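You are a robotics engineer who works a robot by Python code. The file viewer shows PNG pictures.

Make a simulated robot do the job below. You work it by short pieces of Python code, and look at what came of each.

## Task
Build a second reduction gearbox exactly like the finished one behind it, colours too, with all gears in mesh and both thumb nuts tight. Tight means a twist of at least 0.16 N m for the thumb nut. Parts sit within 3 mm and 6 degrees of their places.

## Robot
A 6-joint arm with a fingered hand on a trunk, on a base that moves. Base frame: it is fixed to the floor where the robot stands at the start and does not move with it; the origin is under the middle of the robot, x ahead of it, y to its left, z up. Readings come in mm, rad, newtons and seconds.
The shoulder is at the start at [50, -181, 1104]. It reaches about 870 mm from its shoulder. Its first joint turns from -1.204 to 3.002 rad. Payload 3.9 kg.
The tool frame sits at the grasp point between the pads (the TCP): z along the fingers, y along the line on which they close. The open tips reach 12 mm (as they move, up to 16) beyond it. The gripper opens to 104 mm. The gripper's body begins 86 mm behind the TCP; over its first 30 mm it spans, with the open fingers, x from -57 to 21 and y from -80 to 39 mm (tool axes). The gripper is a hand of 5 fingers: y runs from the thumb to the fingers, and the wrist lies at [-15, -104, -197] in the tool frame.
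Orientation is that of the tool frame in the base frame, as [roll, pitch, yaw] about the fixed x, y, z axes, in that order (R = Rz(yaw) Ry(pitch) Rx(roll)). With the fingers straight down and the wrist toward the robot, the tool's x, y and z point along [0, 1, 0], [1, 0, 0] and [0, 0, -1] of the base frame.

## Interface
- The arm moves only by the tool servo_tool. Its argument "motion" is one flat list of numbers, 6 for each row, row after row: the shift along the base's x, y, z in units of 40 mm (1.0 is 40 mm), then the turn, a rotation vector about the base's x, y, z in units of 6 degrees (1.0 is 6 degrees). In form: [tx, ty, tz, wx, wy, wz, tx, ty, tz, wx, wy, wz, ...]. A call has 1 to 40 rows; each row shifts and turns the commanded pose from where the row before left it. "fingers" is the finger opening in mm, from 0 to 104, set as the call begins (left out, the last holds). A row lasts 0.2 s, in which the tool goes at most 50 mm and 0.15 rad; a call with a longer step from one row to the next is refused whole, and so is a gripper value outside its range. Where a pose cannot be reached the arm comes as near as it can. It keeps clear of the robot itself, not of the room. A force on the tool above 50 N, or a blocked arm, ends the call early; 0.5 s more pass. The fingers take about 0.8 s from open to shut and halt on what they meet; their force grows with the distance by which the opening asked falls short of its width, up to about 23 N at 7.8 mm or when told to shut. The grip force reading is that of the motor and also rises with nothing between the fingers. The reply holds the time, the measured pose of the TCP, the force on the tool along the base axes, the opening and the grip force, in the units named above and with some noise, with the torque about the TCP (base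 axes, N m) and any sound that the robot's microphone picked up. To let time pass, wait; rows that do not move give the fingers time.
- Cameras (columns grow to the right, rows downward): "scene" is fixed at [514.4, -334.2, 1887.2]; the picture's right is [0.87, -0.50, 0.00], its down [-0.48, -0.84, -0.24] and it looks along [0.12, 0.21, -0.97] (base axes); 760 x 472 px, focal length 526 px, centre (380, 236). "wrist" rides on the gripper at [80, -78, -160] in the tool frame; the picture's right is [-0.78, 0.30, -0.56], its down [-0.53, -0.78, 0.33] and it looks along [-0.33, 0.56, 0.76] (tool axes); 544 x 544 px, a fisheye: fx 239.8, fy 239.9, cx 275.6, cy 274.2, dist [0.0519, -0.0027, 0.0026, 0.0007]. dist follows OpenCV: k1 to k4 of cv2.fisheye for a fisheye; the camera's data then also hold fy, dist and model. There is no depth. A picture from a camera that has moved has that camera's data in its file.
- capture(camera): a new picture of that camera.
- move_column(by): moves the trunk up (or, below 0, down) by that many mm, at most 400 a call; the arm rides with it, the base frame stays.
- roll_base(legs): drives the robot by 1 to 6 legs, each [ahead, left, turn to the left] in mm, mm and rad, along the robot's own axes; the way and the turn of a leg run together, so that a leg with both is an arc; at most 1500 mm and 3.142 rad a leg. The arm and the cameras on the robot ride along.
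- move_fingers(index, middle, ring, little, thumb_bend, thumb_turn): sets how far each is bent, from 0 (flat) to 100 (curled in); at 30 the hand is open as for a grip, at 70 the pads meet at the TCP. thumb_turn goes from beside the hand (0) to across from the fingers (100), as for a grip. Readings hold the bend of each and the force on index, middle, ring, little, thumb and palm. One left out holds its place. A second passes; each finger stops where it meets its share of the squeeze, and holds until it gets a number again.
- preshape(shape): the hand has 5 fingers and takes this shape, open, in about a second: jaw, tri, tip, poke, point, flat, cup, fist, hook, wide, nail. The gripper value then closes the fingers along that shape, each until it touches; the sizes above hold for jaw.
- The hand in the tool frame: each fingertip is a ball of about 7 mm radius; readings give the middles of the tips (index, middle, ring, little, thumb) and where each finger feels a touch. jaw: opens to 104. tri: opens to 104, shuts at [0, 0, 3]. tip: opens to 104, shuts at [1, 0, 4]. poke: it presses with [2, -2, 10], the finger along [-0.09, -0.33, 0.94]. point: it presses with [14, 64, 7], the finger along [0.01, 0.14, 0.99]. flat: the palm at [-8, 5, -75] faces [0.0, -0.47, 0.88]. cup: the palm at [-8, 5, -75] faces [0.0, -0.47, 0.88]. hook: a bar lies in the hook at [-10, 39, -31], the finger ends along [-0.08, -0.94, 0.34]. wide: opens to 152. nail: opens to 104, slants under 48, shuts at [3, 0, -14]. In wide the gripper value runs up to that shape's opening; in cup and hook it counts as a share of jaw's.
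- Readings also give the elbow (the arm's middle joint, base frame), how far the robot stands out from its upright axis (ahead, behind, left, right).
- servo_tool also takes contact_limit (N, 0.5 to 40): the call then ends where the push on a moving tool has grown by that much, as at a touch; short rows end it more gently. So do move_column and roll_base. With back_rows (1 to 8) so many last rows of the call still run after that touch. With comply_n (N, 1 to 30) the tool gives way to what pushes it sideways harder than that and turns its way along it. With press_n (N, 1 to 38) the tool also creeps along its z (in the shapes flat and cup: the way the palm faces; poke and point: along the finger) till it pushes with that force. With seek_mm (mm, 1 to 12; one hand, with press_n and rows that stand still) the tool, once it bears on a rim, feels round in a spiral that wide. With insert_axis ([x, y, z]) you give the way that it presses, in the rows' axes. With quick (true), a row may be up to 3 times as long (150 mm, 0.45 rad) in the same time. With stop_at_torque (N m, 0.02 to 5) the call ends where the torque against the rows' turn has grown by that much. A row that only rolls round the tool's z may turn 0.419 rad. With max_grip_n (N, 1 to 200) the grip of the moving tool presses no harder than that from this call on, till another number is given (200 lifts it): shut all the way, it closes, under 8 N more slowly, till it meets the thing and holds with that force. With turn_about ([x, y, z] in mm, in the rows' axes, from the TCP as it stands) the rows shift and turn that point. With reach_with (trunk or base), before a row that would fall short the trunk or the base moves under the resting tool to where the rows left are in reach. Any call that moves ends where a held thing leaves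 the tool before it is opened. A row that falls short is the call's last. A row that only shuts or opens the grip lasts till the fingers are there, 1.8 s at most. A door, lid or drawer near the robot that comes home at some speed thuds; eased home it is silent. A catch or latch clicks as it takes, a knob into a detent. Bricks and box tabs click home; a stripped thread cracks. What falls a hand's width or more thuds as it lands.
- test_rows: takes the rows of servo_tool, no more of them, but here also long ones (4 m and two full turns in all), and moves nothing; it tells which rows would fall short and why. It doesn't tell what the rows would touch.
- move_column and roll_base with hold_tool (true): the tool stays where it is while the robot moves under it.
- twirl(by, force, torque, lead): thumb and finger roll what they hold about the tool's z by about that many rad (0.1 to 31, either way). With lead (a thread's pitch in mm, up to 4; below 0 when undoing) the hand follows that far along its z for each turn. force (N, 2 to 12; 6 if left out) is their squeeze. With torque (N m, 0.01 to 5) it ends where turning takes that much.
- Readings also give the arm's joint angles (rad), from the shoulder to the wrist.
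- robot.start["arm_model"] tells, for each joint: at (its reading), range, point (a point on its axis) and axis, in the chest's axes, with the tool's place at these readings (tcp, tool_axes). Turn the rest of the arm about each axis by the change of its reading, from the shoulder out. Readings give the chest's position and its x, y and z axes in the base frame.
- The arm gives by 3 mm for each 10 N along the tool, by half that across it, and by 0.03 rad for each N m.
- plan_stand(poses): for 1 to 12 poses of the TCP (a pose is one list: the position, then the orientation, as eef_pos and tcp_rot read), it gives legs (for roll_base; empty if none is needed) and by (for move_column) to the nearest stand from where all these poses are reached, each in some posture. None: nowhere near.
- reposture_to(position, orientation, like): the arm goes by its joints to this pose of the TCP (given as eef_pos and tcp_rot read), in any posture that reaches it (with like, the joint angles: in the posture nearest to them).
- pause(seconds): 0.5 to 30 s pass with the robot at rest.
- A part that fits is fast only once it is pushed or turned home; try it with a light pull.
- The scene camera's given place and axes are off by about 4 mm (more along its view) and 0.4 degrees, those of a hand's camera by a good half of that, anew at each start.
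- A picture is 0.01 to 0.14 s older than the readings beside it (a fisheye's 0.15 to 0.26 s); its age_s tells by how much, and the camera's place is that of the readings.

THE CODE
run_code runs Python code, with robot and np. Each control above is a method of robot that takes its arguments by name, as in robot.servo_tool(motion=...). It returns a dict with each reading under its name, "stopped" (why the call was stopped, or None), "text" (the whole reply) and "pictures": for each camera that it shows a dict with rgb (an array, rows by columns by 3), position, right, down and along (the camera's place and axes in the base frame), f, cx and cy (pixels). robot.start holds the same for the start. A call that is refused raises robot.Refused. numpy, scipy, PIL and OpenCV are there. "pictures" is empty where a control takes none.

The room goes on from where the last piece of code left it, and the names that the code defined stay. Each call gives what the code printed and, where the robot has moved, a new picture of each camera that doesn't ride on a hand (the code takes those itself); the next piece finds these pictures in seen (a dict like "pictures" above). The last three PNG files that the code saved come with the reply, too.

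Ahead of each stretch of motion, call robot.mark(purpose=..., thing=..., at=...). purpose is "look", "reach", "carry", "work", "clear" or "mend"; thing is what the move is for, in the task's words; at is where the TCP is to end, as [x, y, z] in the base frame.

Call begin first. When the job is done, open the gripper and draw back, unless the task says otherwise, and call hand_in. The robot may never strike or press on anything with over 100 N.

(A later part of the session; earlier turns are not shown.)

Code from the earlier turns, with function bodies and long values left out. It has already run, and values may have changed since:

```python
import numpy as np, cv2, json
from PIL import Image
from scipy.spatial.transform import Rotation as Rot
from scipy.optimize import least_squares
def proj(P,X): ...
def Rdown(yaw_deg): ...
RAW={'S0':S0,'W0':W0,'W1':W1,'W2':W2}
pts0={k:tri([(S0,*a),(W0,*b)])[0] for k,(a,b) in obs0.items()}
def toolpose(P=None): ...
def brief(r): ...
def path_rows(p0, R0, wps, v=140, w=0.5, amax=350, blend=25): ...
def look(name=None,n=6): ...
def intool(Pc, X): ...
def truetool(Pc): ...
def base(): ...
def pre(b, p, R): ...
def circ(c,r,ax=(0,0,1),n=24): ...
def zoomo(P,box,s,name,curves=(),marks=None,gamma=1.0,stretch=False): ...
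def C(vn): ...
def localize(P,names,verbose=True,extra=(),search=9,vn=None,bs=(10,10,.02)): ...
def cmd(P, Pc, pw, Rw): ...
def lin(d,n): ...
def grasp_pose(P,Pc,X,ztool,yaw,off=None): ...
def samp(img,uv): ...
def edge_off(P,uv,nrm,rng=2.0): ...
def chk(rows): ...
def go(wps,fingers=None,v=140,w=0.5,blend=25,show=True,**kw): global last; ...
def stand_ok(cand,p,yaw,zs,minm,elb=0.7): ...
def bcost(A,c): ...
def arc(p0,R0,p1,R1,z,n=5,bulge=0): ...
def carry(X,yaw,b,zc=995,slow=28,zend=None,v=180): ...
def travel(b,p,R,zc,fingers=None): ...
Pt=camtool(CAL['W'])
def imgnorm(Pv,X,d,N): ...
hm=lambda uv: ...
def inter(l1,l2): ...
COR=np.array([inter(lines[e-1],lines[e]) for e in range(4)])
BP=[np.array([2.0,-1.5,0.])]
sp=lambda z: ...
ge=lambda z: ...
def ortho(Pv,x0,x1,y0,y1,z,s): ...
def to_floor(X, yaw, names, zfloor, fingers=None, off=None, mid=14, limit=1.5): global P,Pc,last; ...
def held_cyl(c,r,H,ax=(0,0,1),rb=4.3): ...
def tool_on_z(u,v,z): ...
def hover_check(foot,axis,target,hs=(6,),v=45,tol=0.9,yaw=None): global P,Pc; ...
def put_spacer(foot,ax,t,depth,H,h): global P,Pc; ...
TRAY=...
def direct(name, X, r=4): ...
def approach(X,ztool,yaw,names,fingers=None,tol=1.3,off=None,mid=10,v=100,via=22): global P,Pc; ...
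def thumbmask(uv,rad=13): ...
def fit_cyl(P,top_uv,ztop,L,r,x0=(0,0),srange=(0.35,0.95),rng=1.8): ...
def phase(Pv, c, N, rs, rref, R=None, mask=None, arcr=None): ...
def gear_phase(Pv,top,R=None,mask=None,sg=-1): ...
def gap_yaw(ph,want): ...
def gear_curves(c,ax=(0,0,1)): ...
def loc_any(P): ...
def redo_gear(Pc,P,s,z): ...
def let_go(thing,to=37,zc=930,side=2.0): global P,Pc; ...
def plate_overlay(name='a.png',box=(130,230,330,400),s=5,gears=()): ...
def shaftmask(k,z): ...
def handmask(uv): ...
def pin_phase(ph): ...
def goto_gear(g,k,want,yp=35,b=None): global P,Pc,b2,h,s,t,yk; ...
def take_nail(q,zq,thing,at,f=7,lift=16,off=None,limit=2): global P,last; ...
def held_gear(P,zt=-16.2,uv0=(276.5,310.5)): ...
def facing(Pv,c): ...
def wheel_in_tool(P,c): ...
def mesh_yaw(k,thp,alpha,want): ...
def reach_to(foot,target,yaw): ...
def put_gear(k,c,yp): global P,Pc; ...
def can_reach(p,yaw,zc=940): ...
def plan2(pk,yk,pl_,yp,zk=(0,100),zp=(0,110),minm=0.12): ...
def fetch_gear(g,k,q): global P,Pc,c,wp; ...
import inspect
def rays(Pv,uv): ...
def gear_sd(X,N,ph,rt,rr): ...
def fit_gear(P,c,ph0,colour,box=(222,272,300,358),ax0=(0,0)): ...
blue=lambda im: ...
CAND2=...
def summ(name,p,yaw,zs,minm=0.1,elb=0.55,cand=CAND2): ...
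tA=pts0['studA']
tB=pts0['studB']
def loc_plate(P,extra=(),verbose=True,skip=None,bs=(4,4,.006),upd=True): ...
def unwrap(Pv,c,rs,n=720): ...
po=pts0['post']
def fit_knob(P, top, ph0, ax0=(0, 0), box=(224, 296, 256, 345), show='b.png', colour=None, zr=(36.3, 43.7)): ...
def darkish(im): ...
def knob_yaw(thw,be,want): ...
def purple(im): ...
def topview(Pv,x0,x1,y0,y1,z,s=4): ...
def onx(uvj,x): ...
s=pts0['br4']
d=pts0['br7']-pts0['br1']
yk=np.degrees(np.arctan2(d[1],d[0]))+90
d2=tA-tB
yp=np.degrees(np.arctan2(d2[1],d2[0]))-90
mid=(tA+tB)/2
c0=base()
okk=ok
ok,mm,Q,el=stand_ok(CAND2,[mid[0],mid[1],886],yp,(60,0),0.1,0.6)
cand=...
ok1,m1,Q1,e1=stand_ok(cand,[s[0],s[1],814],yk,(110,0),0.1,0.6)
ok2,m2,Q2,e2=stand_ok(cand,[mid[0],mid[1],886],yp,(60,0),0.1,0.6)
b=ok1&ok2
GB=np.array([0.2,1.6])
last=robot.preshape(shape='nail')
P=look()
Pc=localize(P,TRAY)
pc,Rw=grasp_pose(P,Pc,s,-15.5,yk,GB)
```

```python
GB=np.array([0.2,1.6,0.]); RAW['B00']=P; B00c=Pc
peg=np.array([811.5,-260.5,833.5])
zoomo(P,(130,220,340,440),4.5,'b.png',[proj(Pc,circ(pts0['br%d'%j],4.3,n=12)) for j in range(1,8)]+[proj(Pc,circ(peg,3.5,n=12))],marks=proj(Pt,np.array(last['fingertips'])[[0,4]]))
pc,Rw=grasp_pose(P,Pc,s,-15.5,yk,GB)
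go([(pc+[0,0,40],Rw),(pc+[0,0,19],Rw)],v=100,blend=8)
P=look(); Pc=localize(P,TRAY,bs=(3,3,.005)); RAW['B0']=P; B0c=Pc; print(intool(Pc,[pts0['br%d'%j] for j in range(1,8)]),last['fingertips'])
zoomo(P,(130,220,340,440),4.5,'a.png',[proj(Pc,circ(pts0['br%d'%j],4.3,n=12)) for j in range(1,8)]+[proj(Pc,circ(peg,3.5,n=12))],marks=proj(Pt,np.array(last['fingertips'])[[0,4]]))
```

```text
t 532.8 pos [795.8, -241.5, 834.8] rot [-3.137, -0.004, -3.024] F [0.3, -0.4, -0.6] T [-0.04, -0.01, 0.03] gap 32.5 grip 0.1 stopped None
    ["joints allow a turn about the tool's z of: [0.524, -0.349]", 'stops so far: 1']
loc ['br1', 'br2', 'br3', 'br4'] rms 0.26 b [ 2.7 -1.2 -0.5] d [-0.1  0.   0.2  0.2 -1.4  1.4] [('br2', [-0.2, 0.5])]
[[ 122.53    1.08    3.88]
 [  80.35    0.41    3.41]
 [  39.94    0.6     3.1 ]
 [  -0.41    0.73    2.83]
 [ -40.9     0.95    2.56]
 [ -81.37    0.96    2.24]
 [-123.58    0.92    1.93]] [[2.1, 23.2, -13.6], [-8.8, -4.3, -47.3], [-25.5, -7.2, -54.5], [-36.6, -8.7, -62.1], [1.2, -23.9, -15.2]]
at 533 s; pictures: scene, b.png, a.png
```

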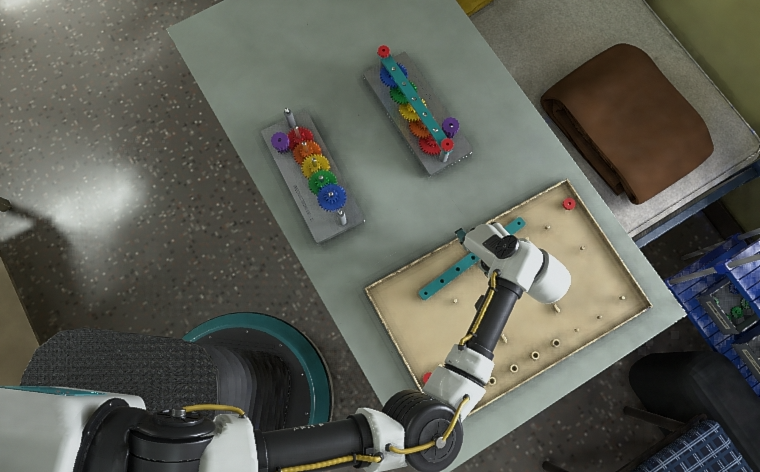

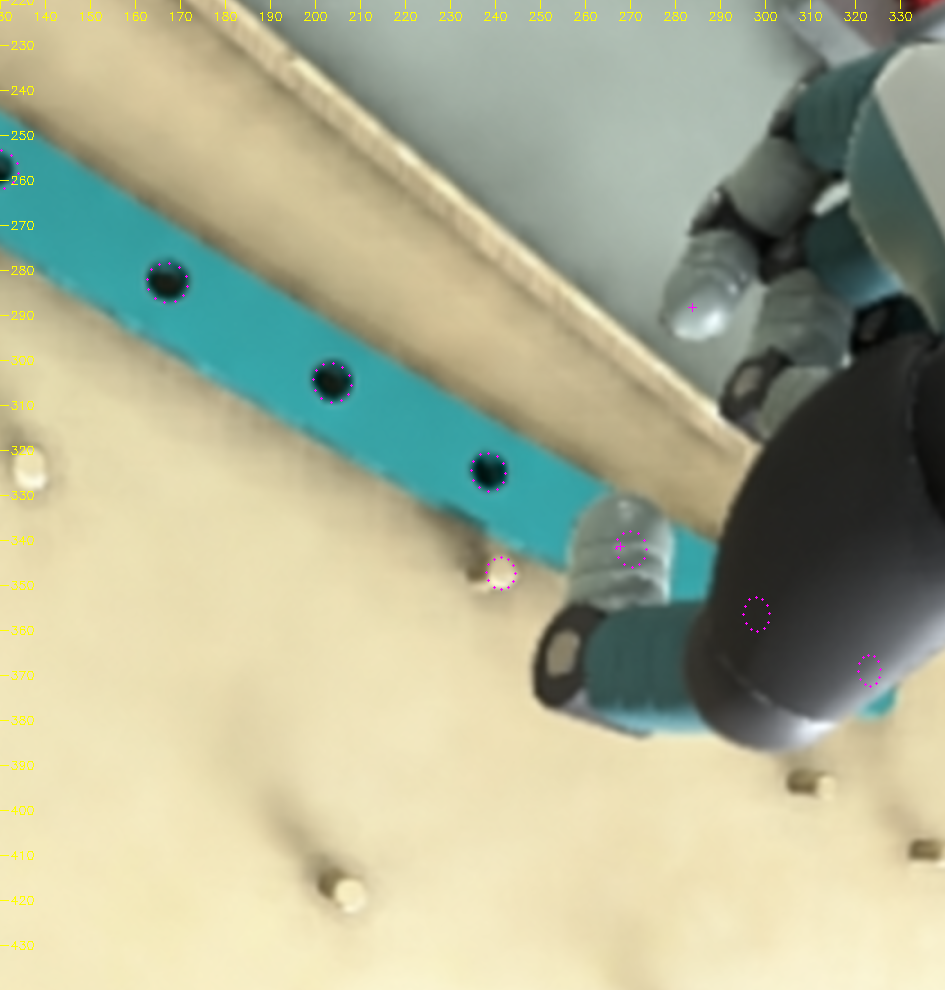

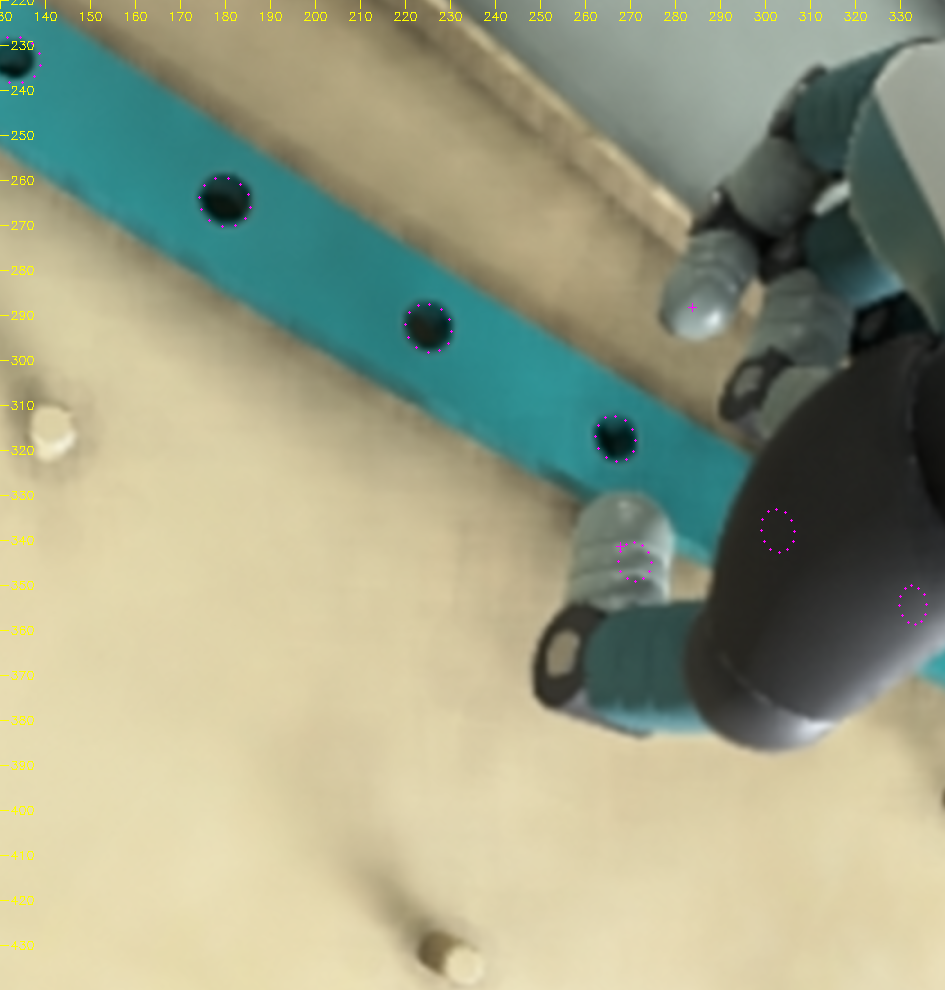

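```python
q=intool(Pc,s)[0]
ok=take_nail(q,-15.5,'bridge',np.r_[mid[:2],889],f=8,lift=14,off=[q[0],q[1]+0.2]); print(ok,last.get('touch'))
zoomo(P,(90,180,360,400),4,'a.png',marks=proj(Pt,np.array(last['fingertips'])[[0,4]]))
```

```text
t 534.9 pos [796.4, -243.0, 817.2] rot [-3.139, -0.004, -3.024] F [0.1, -0.8, 1.8] T [-0.01, 0.01, 0.0] gap 32.2 grip 0.0 stopped stopped in row 8: the force on the tool changed by as much as was asked; the commanded pose now lies on the row's line, as far along as the tool got
    ['touch: [[5.5, 19.0, -6.9], -, -, -, -]', "joints allow a turn about the tool's z of: [0.698, -0.349]", 'stops so far: 1', "stopped in row 8: the force on the tool changed by as much as was asked; the commanded pose now lies on the row's line, as far along as the tool got"]
went down 17.088744788010104 of 18.327712245914057
t 537.2 pos [796.9, -243.2, 817.3] rot [-3.139, -0.002, -3.024] F [1.2, -0.2, 2.7] T [0.04, 0.07, -0.01] gap 17.0 grip 8.0 stopped None
    ['mean force: [0.68, -0.22, 3.51]', 'touch: [[1.2, 10.5, -9.8], -, -, -, [0.7, -12.1, -12.4]]', "joints allow a turn about the tool's z of: [0.698, -0.349]", 'stops so far: 1']
t 538.2 pos [796.6, -242.4, 829.4] rot [-3.137, -0.005, -3.026] F [-0.5, -0.7, -0.7] T [-0.02, -0.03, -0.01] gap 16.4 grip 7.8 stopped None
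    ['touch: [[1.2, 10.4, -11.1], -, -, -, [1.1, -12.3, -12.7]]', "joints allow a turn about the tool's z of: [0.524, -0.349]", 'stops so far: 1']
[[3.2, 14.6, -12.2], [-9.2, -3.6, -58.1], [-25.2, -5.9, -65.6], [-36.0, -5.5, -71.2], [3.1, -17.4, -15.1]] [7.5, 0.0, 0.0, 0.1, 7.6, 0.0]
True [[1.2, 10.4, -11.1], None, None, None, [1.1, -12.3, -12.7]]
at 538 s; pictures: scene, a.png
```

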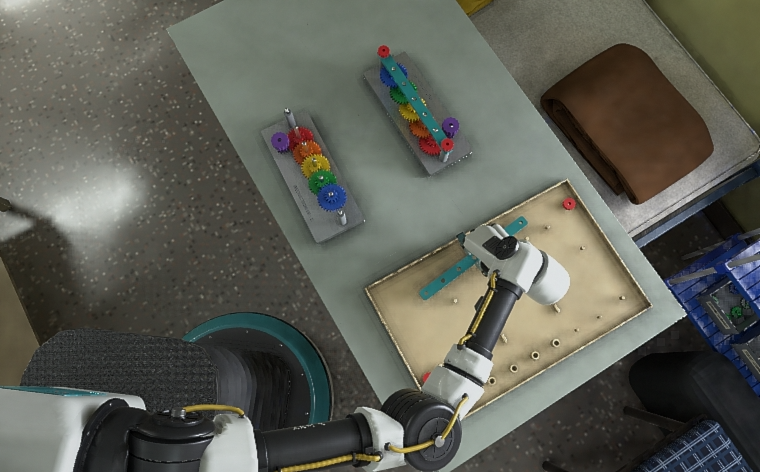

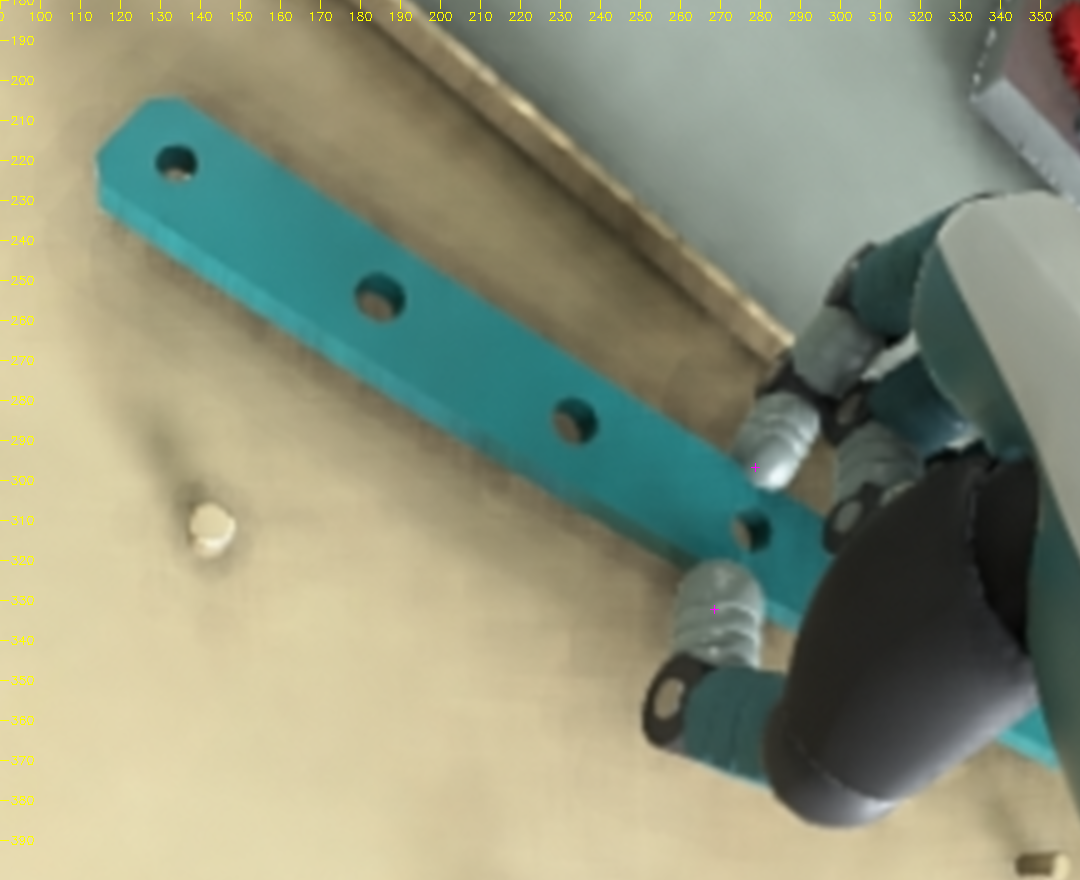

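```python
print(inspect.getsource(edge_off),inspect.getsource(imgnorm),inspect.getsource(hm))
HX=np.array([0,40.4,80.8,122.6])
def br_model(dims):
    w,rs,re,L=dims; X=[];D=[];N=[];kind=[]
    for j,hx in enumerate(HX):
        r_=re if j==3 else rs
        for a in np.linspace(0,2*np.pi,16,endpoint=False):
            e=np.array([np.cos(a),np.sin(a),0]); X.append([hx,0,0]+r_*e); N.append(e); D.append([-e[1],e[0],0]); kind.append(j)
    for x in np.linspace(14,L-10,24):
        X.append([x,w,0]); N.append([0,1,0]); D.append([1,0,0]); kind.append(4)
        X.append([x,-w,8]); N.append([0,-1,0]); D.append([1,0,0]); kind.append(5)
    for y in np.linspace(-5,5,6):
        X.append([L,y,0]); N.append([1,0,0]); D.append([0,1,0]); kind.append(6)
    return np.array(X,float),np.array(D,float),np.array(N,float),np.array(kind)
def fit_bridge(P,x0,dims,free=False,prior=None,verbose=True):
    # x: centre of the top face and rotation vector, tool frame (x along the bridge, z down)
    Pv=dict(Pt); Pv['rgb']=P['rgb']; x=np.r_[x0,dims]
    def pts(x):
        X,D,N,kd=br_model(x[6:]); R=Rot.from_rotvec(x[3:6]).as_matrix(); return X@R.T+x[:3],D@R.T,N@R.T,kd
    for rng in (3,1.8,1.2,1.0):
        X,D,N,kd=pts(x); uv,n=imgnorm(Pv,X,D,N); t_,gm,ok=edge_off(Pv,uv,n,rng); ok&=gm>4; tg=uv+t_[:,None]*n
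        def f(y):
            r=((proj(Pv,pts(y)[0])-tg)*n).sum(1)[ok]/0.25; r=np.sign(r)*np.sqrt(np.log1p(r*r))
            return np.r_[r,(y[6:]-dims)/(1.0 if free else 0.01),(y[:6]-x0)/(prior if prior is not None else [5,5,5,.1,.1,.1])]
        x=least_squares(f,x,x_scale=[1,1,1,.01,.01,.01,1,1,1,1]).x
    rr=((proj(Pv,pts(x)[0])-tg)*n).sum(1); g=ok&(np.abs(rr)<0.6)
    if verbose: print('bridge c',x[:3].round(2),'rot deg',np.degrees(x[3:6]).round(2),'dims',x[6:].round(2),'inl',[int((g&(kd==i)).sum()) for i in range(7)],'rms %.2f'%np.sqrt((rr[g]**2).mean()))
    return x[:6],x[6:],proj(Pv,pts(x)[0]),tg[g]
xb0,dims,cv_,tg=fit_bridge(RAW['B0'],np.array([-0.4,0.7,2.8,0,-0.008,0]),np.array([11,4.5,3.6,134.]),free=True,prior=[1,1,.5,.004,.004,.02])
zoomo(RAW['B0'],(100,200,300,350),5,'b.png',[cv_],marks=tg)
xb,_,cv_,tg=fit_bridge(P,np.array([0.5,0.5,-14.5,0,0,0]),dims)
zoomo(P,(100,190,300,340),5,'a.png',[cv_],marks=tg)
```

```text
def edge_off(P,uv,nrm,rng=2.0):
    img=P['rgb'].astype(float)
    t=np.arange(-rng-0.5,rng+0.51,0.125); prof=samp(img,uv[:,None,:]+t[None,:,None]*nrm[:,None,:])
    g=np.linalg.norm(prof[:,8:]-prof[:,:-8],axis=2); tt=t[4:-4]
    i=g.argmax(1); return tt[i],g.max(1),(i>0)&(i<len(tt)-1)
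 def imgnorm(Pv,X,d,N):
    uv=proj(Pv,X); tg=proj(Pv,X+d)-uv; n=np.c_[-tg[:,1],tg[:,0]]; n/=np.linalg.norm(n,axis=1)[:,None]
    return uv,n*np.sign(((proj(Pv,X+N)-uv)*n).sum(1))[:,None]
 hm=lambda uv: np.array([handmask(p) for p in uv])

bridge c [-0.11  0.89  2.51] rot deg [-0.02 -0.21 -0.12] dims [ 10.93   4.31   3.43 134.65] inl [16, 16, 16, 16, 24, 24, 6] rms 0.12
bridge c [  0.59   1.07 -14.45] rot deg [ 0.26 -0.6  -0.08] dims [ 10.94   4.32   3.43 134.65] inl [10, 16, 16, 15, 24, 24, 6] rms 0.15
at 538 s; pictures: b.png, a.png
```

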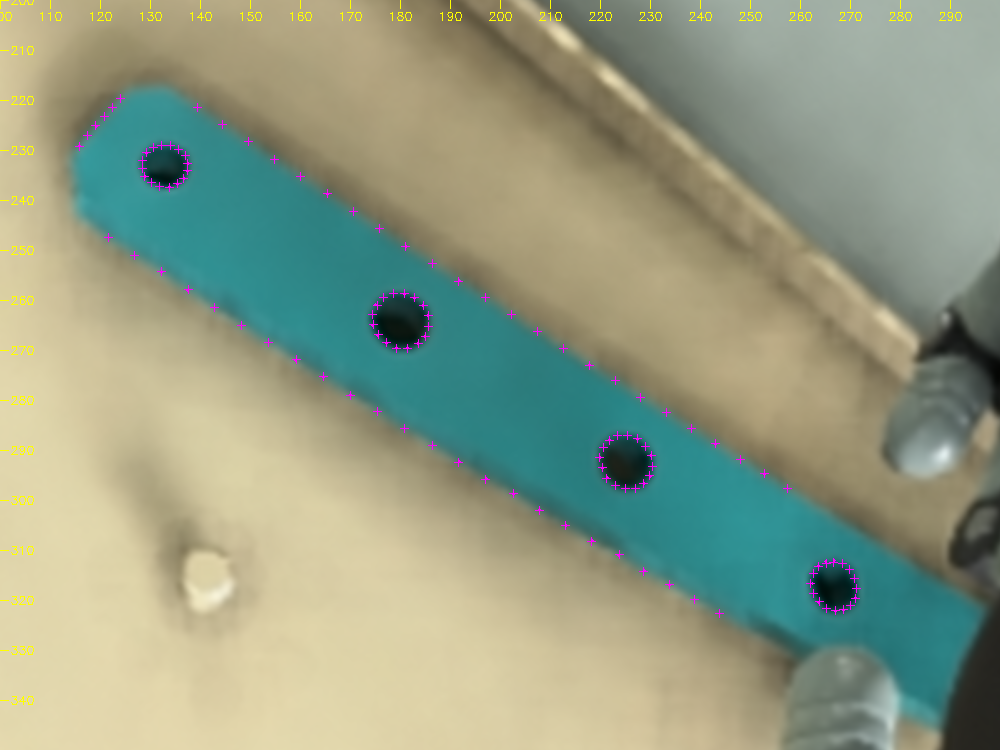

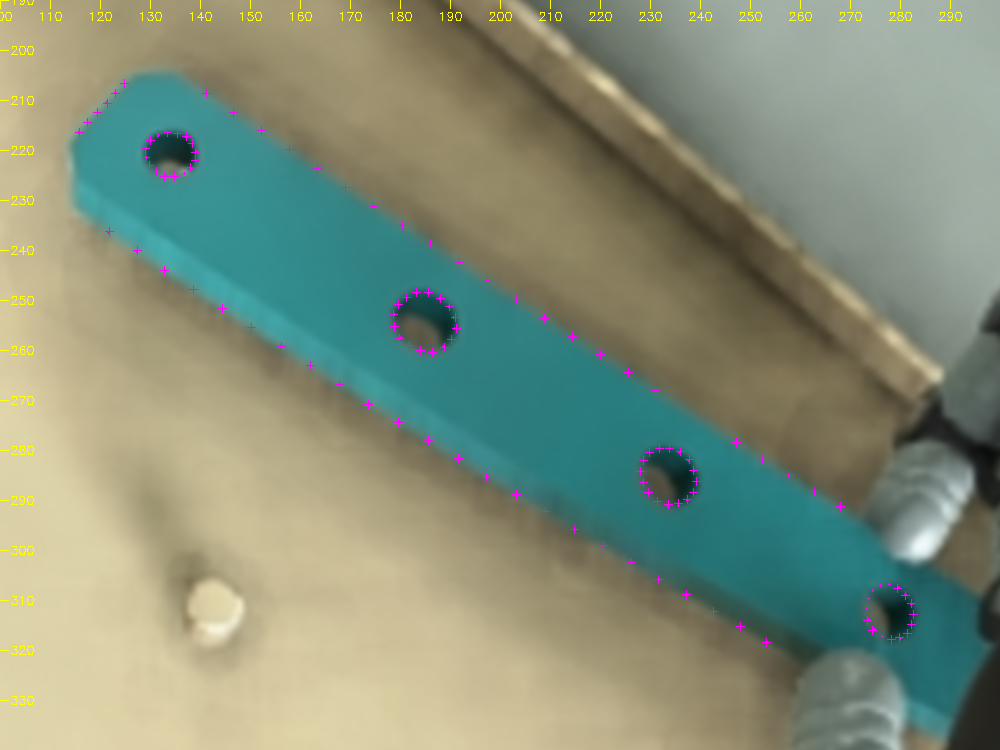

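```python
for n in ['br%d'%j for j in range(1,8)]: TRAY.remove(n)
cand=np.array([(x,y,th) for x in np.arange(40,141,10.) for y in np.arange(-250,-60,10.) for th in np.arange(0.8,1.3,0.03)])
ok2,m2,Q2,e2=stand_ok(cand,[mid[0],mid[1],886],yp,(60,0),0.15,0.6); b=ok2&(Q2[:,1]>-0.04)
idx=np.where(b)[0][np.argsort(bcost(cand[b],base()))]
for i in idx[:5]: print(cand[i].round(2),Q2[i].round(2),e2[i].round())
b2=tuple(float(x) for x in cand[idx[0]])
pp,Rp=pre(b2,np.r_[mid[:2],935],Rdown(yp)); print(pp,np.degrees(np.arctan2(Rp[1,1],Rp[0,1])))
p0,R0=toolpose()
print([robot.test_rows(motion=path_rows(p0,R0,[(np.r_[p0[:2],935],R0)]+arc(p0,R0,pp,Rp,935,bulge=bu),v=110))['text'][:150] for bu in (0,25)])
```

```text
[  80.   -190.      1.01] [ 0.44 -0.04  1.66 -0.59 -1.68  0.88] [ 316. -131.  939.]
[  70.   -200.      1.01] [ 0.47 -0.03  1.6  -0.58 -1.66  0.89] [ 315. -133.  945.]
[  70.   -180.      0.98] [ 0.45 -0.04  1.65 -0.58 -1.66  0.86] [ 310. -125.  941.]
[  80.   -210.      1.04] [ 0.46 -0.03  1.62 -0.59 -1.68  0.91] [ 322. -138.  943.]
[  60.   -190.      0.98] [ 0.48 -0.03  1.59 -0.57 -1.64  0.87] [ 308. -128.  947.]
[640.88  14.16 935.  ] -6.414307517408388
["would fall short: row 10, 11, 12, 13 (row 10: the arm can't take that pose from this posture; short by 6.0 mm and 0.035 rad; another posture of the ar", 'every row is in reach\nfingertips at the last pose, as now bent (base frame): [[657.0, 17.0, 948.0], [638.0, 7.0, 993.0], [634.0, -8.0, 1001.0], [632.0']
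at 538 s; pictures: scene
```

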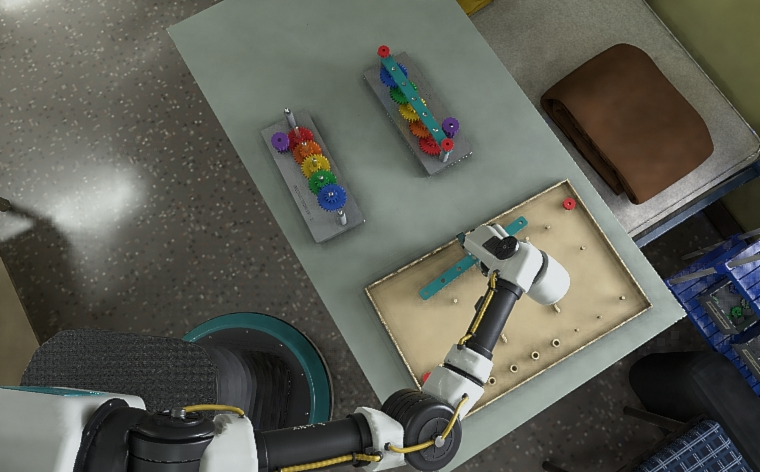

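```python
b2=(70.,-200.,1.01)
carry(mid,yp,b2,zc=935,slow=0,v=120)
print(last['fingertips'],last['finger forces'],last['joint angles'])
BP[0]=np.array([2.,-1.5,0.]); P=look(n=10); Pc=loc_plate(P); RAW['B1']=P; B1c=Pc
xb,_,cv_,tg=fit_bridge(P,xb,dims)
zoomo(P,(90,190,330,430),4.5,'a.png',[proj(Pc,circ(pts0[n],3,n=10)) for n in ('studA','t1','t2','t3','t4','t5')]+[proj(Pc,circ(np.r_[po[:2],884.5],17))],marks=np.r_[tg,Pc['edges']])
```

```text
t 544.5 pos [652.5, 24.8, 936.4] rot [3.141, 0.004, 1.462] F [-0.2, 0.2, -0.2] T [0.01, 0.03, -0.03] gap 16.0 grip 8.1 stopped None
    ['touch: [[1.2, 9.9, -10.7], -, -, -, [1.2, -12.1, -12.5]]', "joints allow a turn about the tool's z of: [0.524, -2.443]", 'stops so far: 1']
t 546.0 pos [608.2, 79.5, 936.4] rot [3.141, 0.005, 1.534] F [0.2, 0.4, 0.3] T [-0.02, 0.02, -0.02] gap 16.0 grip 8.0 stopped None
    ['touch: [[1.1, 10.0, -10.9], -, -, -, [0.9, -11.4, -12.4]]', 'stops so far: 1']
   base [68.3, -197.8, 1.011] want (70.0, -200.0, 1.01)
[[3.2, 14.6, -12.2], [-9.0, -2.1, -57.6], [-25.1, -4.1, -65.8], [-36.0, -5.5, -71.2], [3.1, -17.4, -15.1]] [8.0, 0.0, 0.0, 0.1, 8.0, 0.0] [0.562, -0.033, 0.0, 1.655, -0.599, -1.78, 0.808]
plate inliers [16, 42, 10, 19] rms 0.25 b [-0.9 -1.1 -1.5] d [ 0.4 -0.2 -0.6  3.  -0.6  2.9]
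bridge c [  0.54   0.74 -14.05] rot deg [-1.26 -1.03  0.8 ] dims [ 10.93   4.32   3.43 134.65] inl [15, 15, 16, 15, 24, 24, 6] rms 0.18
at 546 s; pictures: scene, a.png
```

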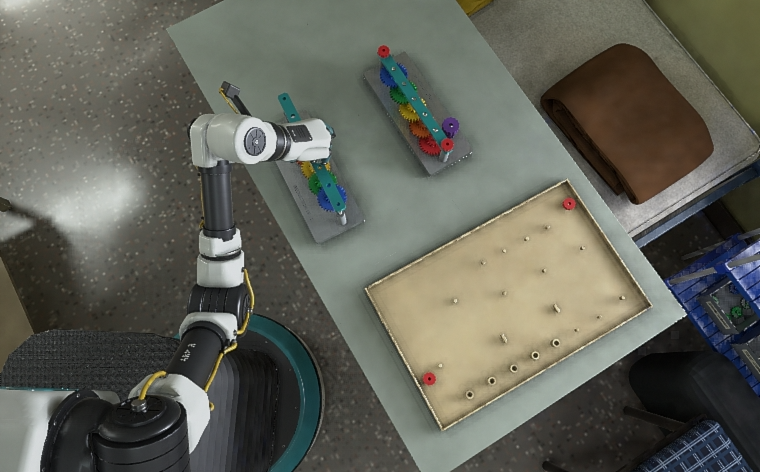

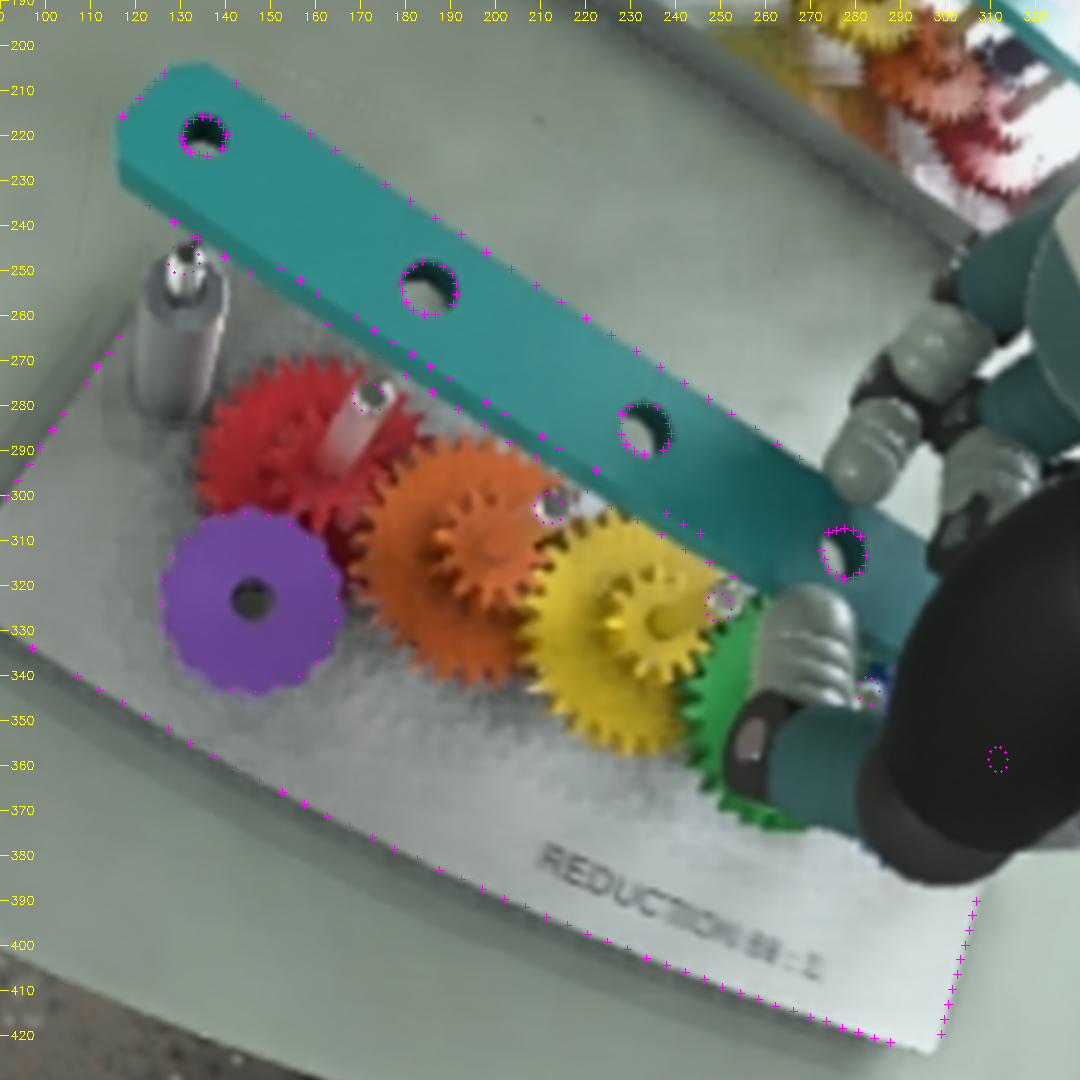

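```python
print(COR)
def hidden(uv,P_=None):
    col=samp(P['rgb'].astype(float),uv); sat=(col.max(1)-col.min(1))/(col.max(1)+1)
    R=Rot.from_rotvec(xb[3:]).as_matrix(); poly=proj(Pt,np.array([[x,y,z] for x,y,z in [(137,-13,9),(137,13,0)]+[(x,13,0) for x in range(120,-140,-20)]+[(x,-13,9) for x in range(-140,130,20)]])@R.T+xb[:3]).astype(np.float32)
    return (sat>0.22)|np.array([cv2.pointPolygonTest(poly,(float(u),float(v)),False)>=0 for u,v in uv])
for i in range(2):
    P=look(n=12); BP[0]=np.array([1.,-1.5,0.]); Pc=loc_plate(P,skip=hidden,upd=False); print(intool(Pc,[pts0[n] for n in ('studA','t1','t2','t3','studB')]).round(2).tolist())
os_=[]
for n,r_ in (('studA',2.3),('t1',2.7),('t2',2.7),('t3',2.7)):
    u,v=proj(Pc,pts0[n])[0].round().astype(int)
    cs=[proj(Pc,circ(pts0[n],r_,n=12))]+([proj(Pc,circ(np.r_[tA[:2],896.5],8)),proj(Pc,circ(np.r_[tA[:2],840.5],8))] if n=='studA' else [proj(Pc,circ(pts0[n]-[0,0,1.3],4,n=12))])
    os_.append(zoomo(P,(u-14,v-10,u+12,v+40),14,None,cs,gamma=0.8))
Image.fromarray(np.hstack(os_)).save('a.png')
zoomo(P,(40,150,340,450),3.6,'b.png',marks=Pc['edges'])
```

```text
[[655.85 215.91 840.5 ]
 [545.94 220.3  840.5 ]
 [534.08 -59.58 840.5 ]
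 [644.48 -63.8  840.5 ]]
plate inliers [15, 44, 10, 0] rms 0.13 b [-0.2 -0.2 -0.2] d [-0.   0.  -0.   0.1 -0.1  0.1]
[[121.69, -0.58, 23.8], [79.96, -0.77, 30.55], [39.51, -0.91, 30.77], [-0.89, -0.99, 31.02], [-123.46, -1.28, 25.16]]
plate inliers [15, 44, 10, 0] rms 0.13 b [-0.2 -0.1 -0.2] d [-0.   0.  -0.   0.1 -0.   0.1]
[[121.66, -0.58, 23.82], [79.93, -0.77, 30.57], [39.49, -0.91, 30.79], [-0.91, -0.99, 31.04], [-123.48, -1.28, 25.19]]
at 546 s; pictures: a.png, b.png
```

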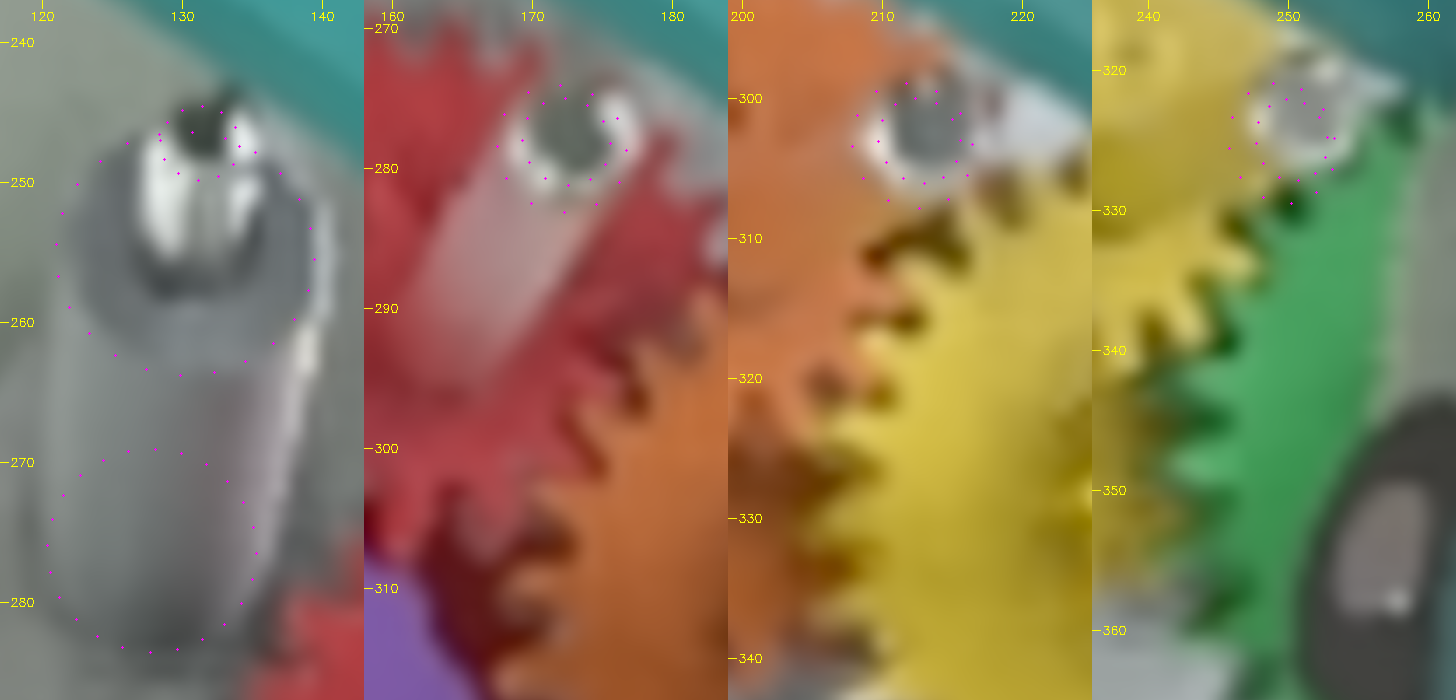

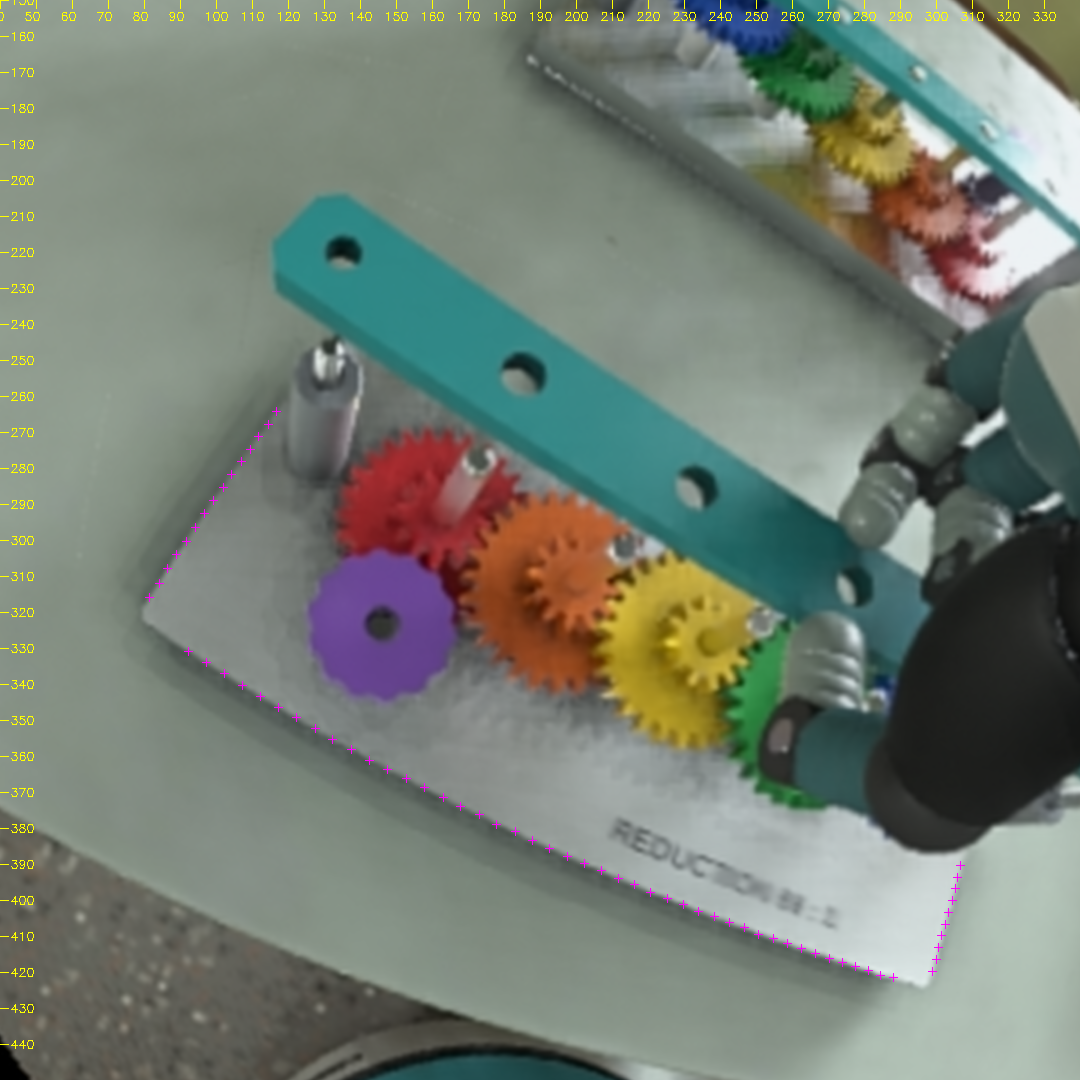

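```python
def bridge_pose(zb):
    Rb=Rot.from_rotvec(xb[3:]).as_matrix(); Rw=Rdown(yp)@Rb.T; foot=xb[:3]+8*Rb[:,2]
    return cmd(P,Pc,np.r_[mid[:2],zb]-Rw@foot,Rw)
def bridge_err():
    Rb=Rot.from_rotvec(xb[3:]).as_matrix(); pt,Rt=truetool(Pc); out=[]
    for x,tg_ in ((122.6,tA),(0,mid),(-122.6,tB)): out.append(pt+Rt@(xb[:3]+Rb@[x,0,8])-tg_)
    M=Rt@Rb; print('hole-stud A',out[0].round(2),'mid',out[1].round(2),'B',out[2].round(2),'roll %.1f'%np.degrees(M[2,1])); return np.array(out)
xb,_,cv_,tg=fit_bridge(P,xb,dims); bridge_err()
pc,Rw=bridge_pose(918); go([(pc,Rw)],v=35,w=0.15)
P=look(n=12); xb,_,cv_,tg=fit_bridge(P,xb,dims); BP[0]=np.array([0.,-0.5,0.]); Pc=loc_plate(P,skip=hidden); e=bridge_err(); RAW['B2']=P; B2c=Pc
zoomo(P,(90,190,330,430),4.5,'a.png',[proj(Pc,circ(pts0[n],3,n=10)) for n in ('studA','t1','t2','t3')]+[proj(Pc,circ(np.r_[po[:2],884.5],17)),proj(Pc,circ(np.r_[tA[:2],896.5],8)),proj(Pc,circ(np.r_[tA[:2],840.5],8))],marks=np.r_[tg,Pc['edges']])
```

```text
bridge c [  0.56   0.69 -14.14] rot deg [-1.17 -1.09  0.84] dims [ 10.93   4.32   3.43 134.65] inl [15, 15, 16, 15, 24, 24, 6] rms 0.19
hole-stud A [ 3.3   1.34 27.64] mid [ 1.83  1.41 30.64] B [ 0.37  1.49 33.63] roll 1.2
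t 547.4 pos [605.1, 79.4, 910.6] rot [-3.118, -0.018, 1.547] F [0.2, 0.7, -0.4] T [0.01, -0.01, 0.0] gap 16.0 grip 8.1 stopped None
    ['touch: [[0.8, 10.5, -11.5], -, -, -, [1.3, -11.9, -12.6]]', "joints allow a turn about the tool's z of: [0.698, -2.618]", 'stops so far: 1']
bridge c [  0.48   0.86 -14.06] rot deg [-0.04 -0.95  0.7 ] dims [ 10.93   4.32   3.43 134.65] inl [15, 15, 16, 15, 24, 23, 6] rms 0.18
plate inliers [16, 44, 11, 0] rms 0.12 b [ 1.2 -2.6 -0.7] d [ 0.   0.   0.1 -0.   0.1  0. ]
hole-stud A [ 0.65 -0.51  5.19] mid [ 1.2  -0.55  5.32] B [ 1.76 -0.6   5.44] roll -1.3
at 547 s; pictures: scene, a.png
```

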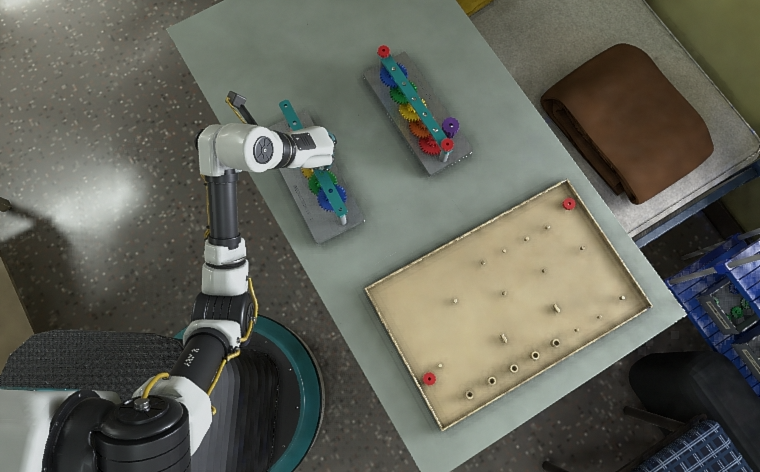

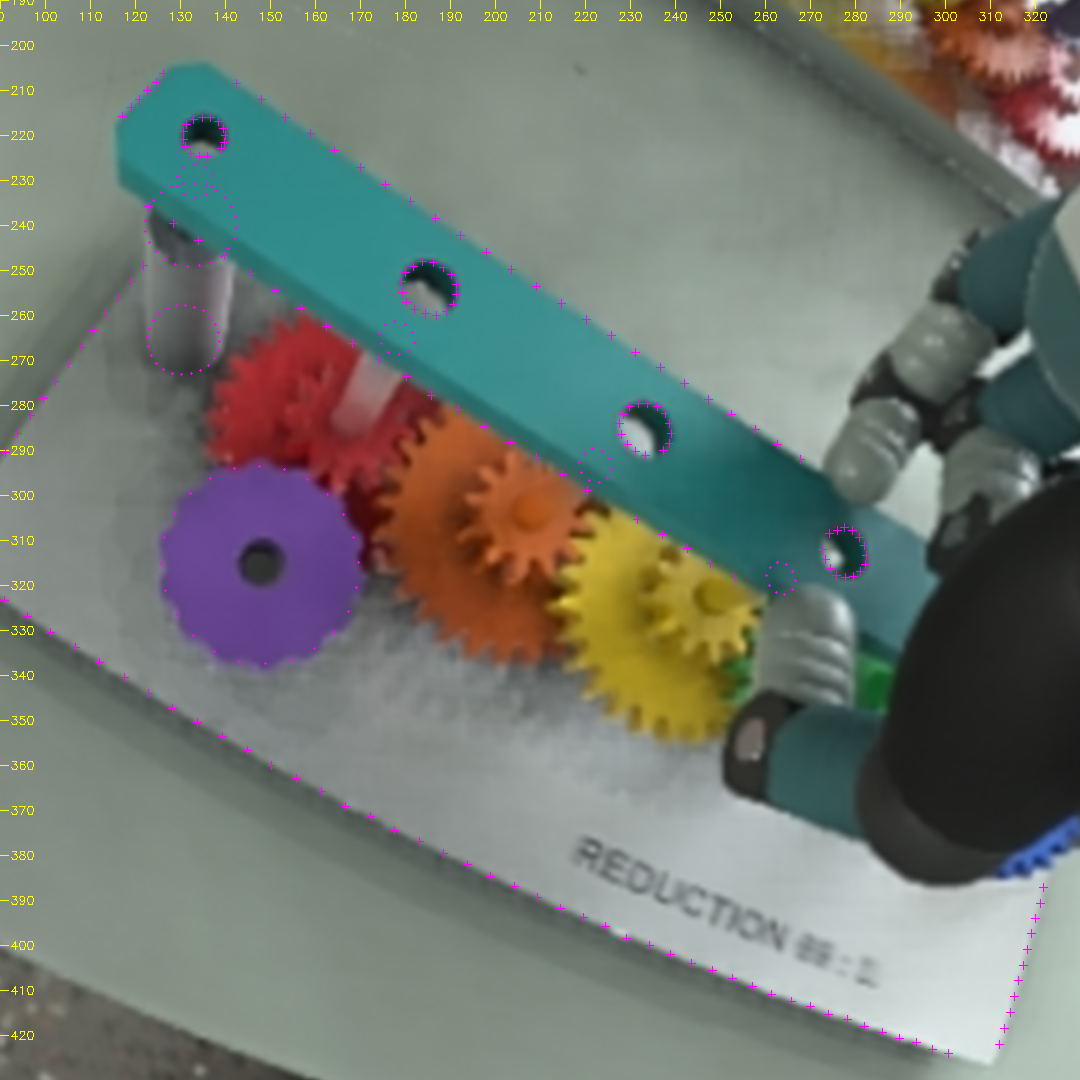

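```python
last=robot.servo_tool(motion=[float(v) for v in [-1.0/40/2,0.5/40/2,-2.5/40/2,0,0,-0.26/6/2]*2]); brief(last)
P=look(n=12); xb,_,cv_,tg=fit_bridge(P,xb,dims); Pc=loc_plate(P,skip=hidden); e=bridge_err()
if np.hypot(e[:,0]-0.3,e[:,1]).max()<0.9:
    p0,R0=toolpose(); rows=lin([0,0,-22],14); assert chk(rows)
    last=robot.servo_tool(motion=rows,contact_limit=2.0); brief(last); p1,_=toolpose(); print('down',p0-p1,'of',15.5+e[1,2],last['finger forces'])
    P=look(n=10); xb,_,cv_,tg=fit_bridge(P,xb,dims); Pc=loc_plate(P,skip=hidden); e=bridge_err()
zoomo(P,(90,190,330,430),4.5,'a.png',[proj(Pc,circ(pts0[n],3,n=10)) for n in ('studA','t1','t2','t3')])
```

```text
t 548.1 pos [605.1, 79.8, 909.1] rot [-3.119, -0.018, 1.547] F [-0.3, -0.4, -0.4] T [0.04, 0.0, -0.04] gap 16.3 grip 8.0 stopped None
    ['touch: [[0.9, 9.9, -10.7], -, -, -, [2.0, -11.6, -13.2]]', "joints allow a turn about the tool's z of: [0.698, -2.618]", 'stops so far: 1']
bridge c [  0.9    0.32 -14.39] rot deg [ 6.32 -1.05  0.63] dims [ 10.93   4.31   3.43 134.65] inl [11, 5, 3, 2, 8, 8, 5] rms 0.29
plate inliers [16, 44, 11, 0] rms 0.13 b [ 2.  -1.3 -0.4] d [ 0.5 -0.3 -0.7  0.   1.6 -0.7]
hole-stud A [-1.47  0.83  3.57] mid [-0.72  0.78  4.23] B [0.04 0.73 4.9 ] roll -7.6
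at 548 s; pictures: scene, a.png
```

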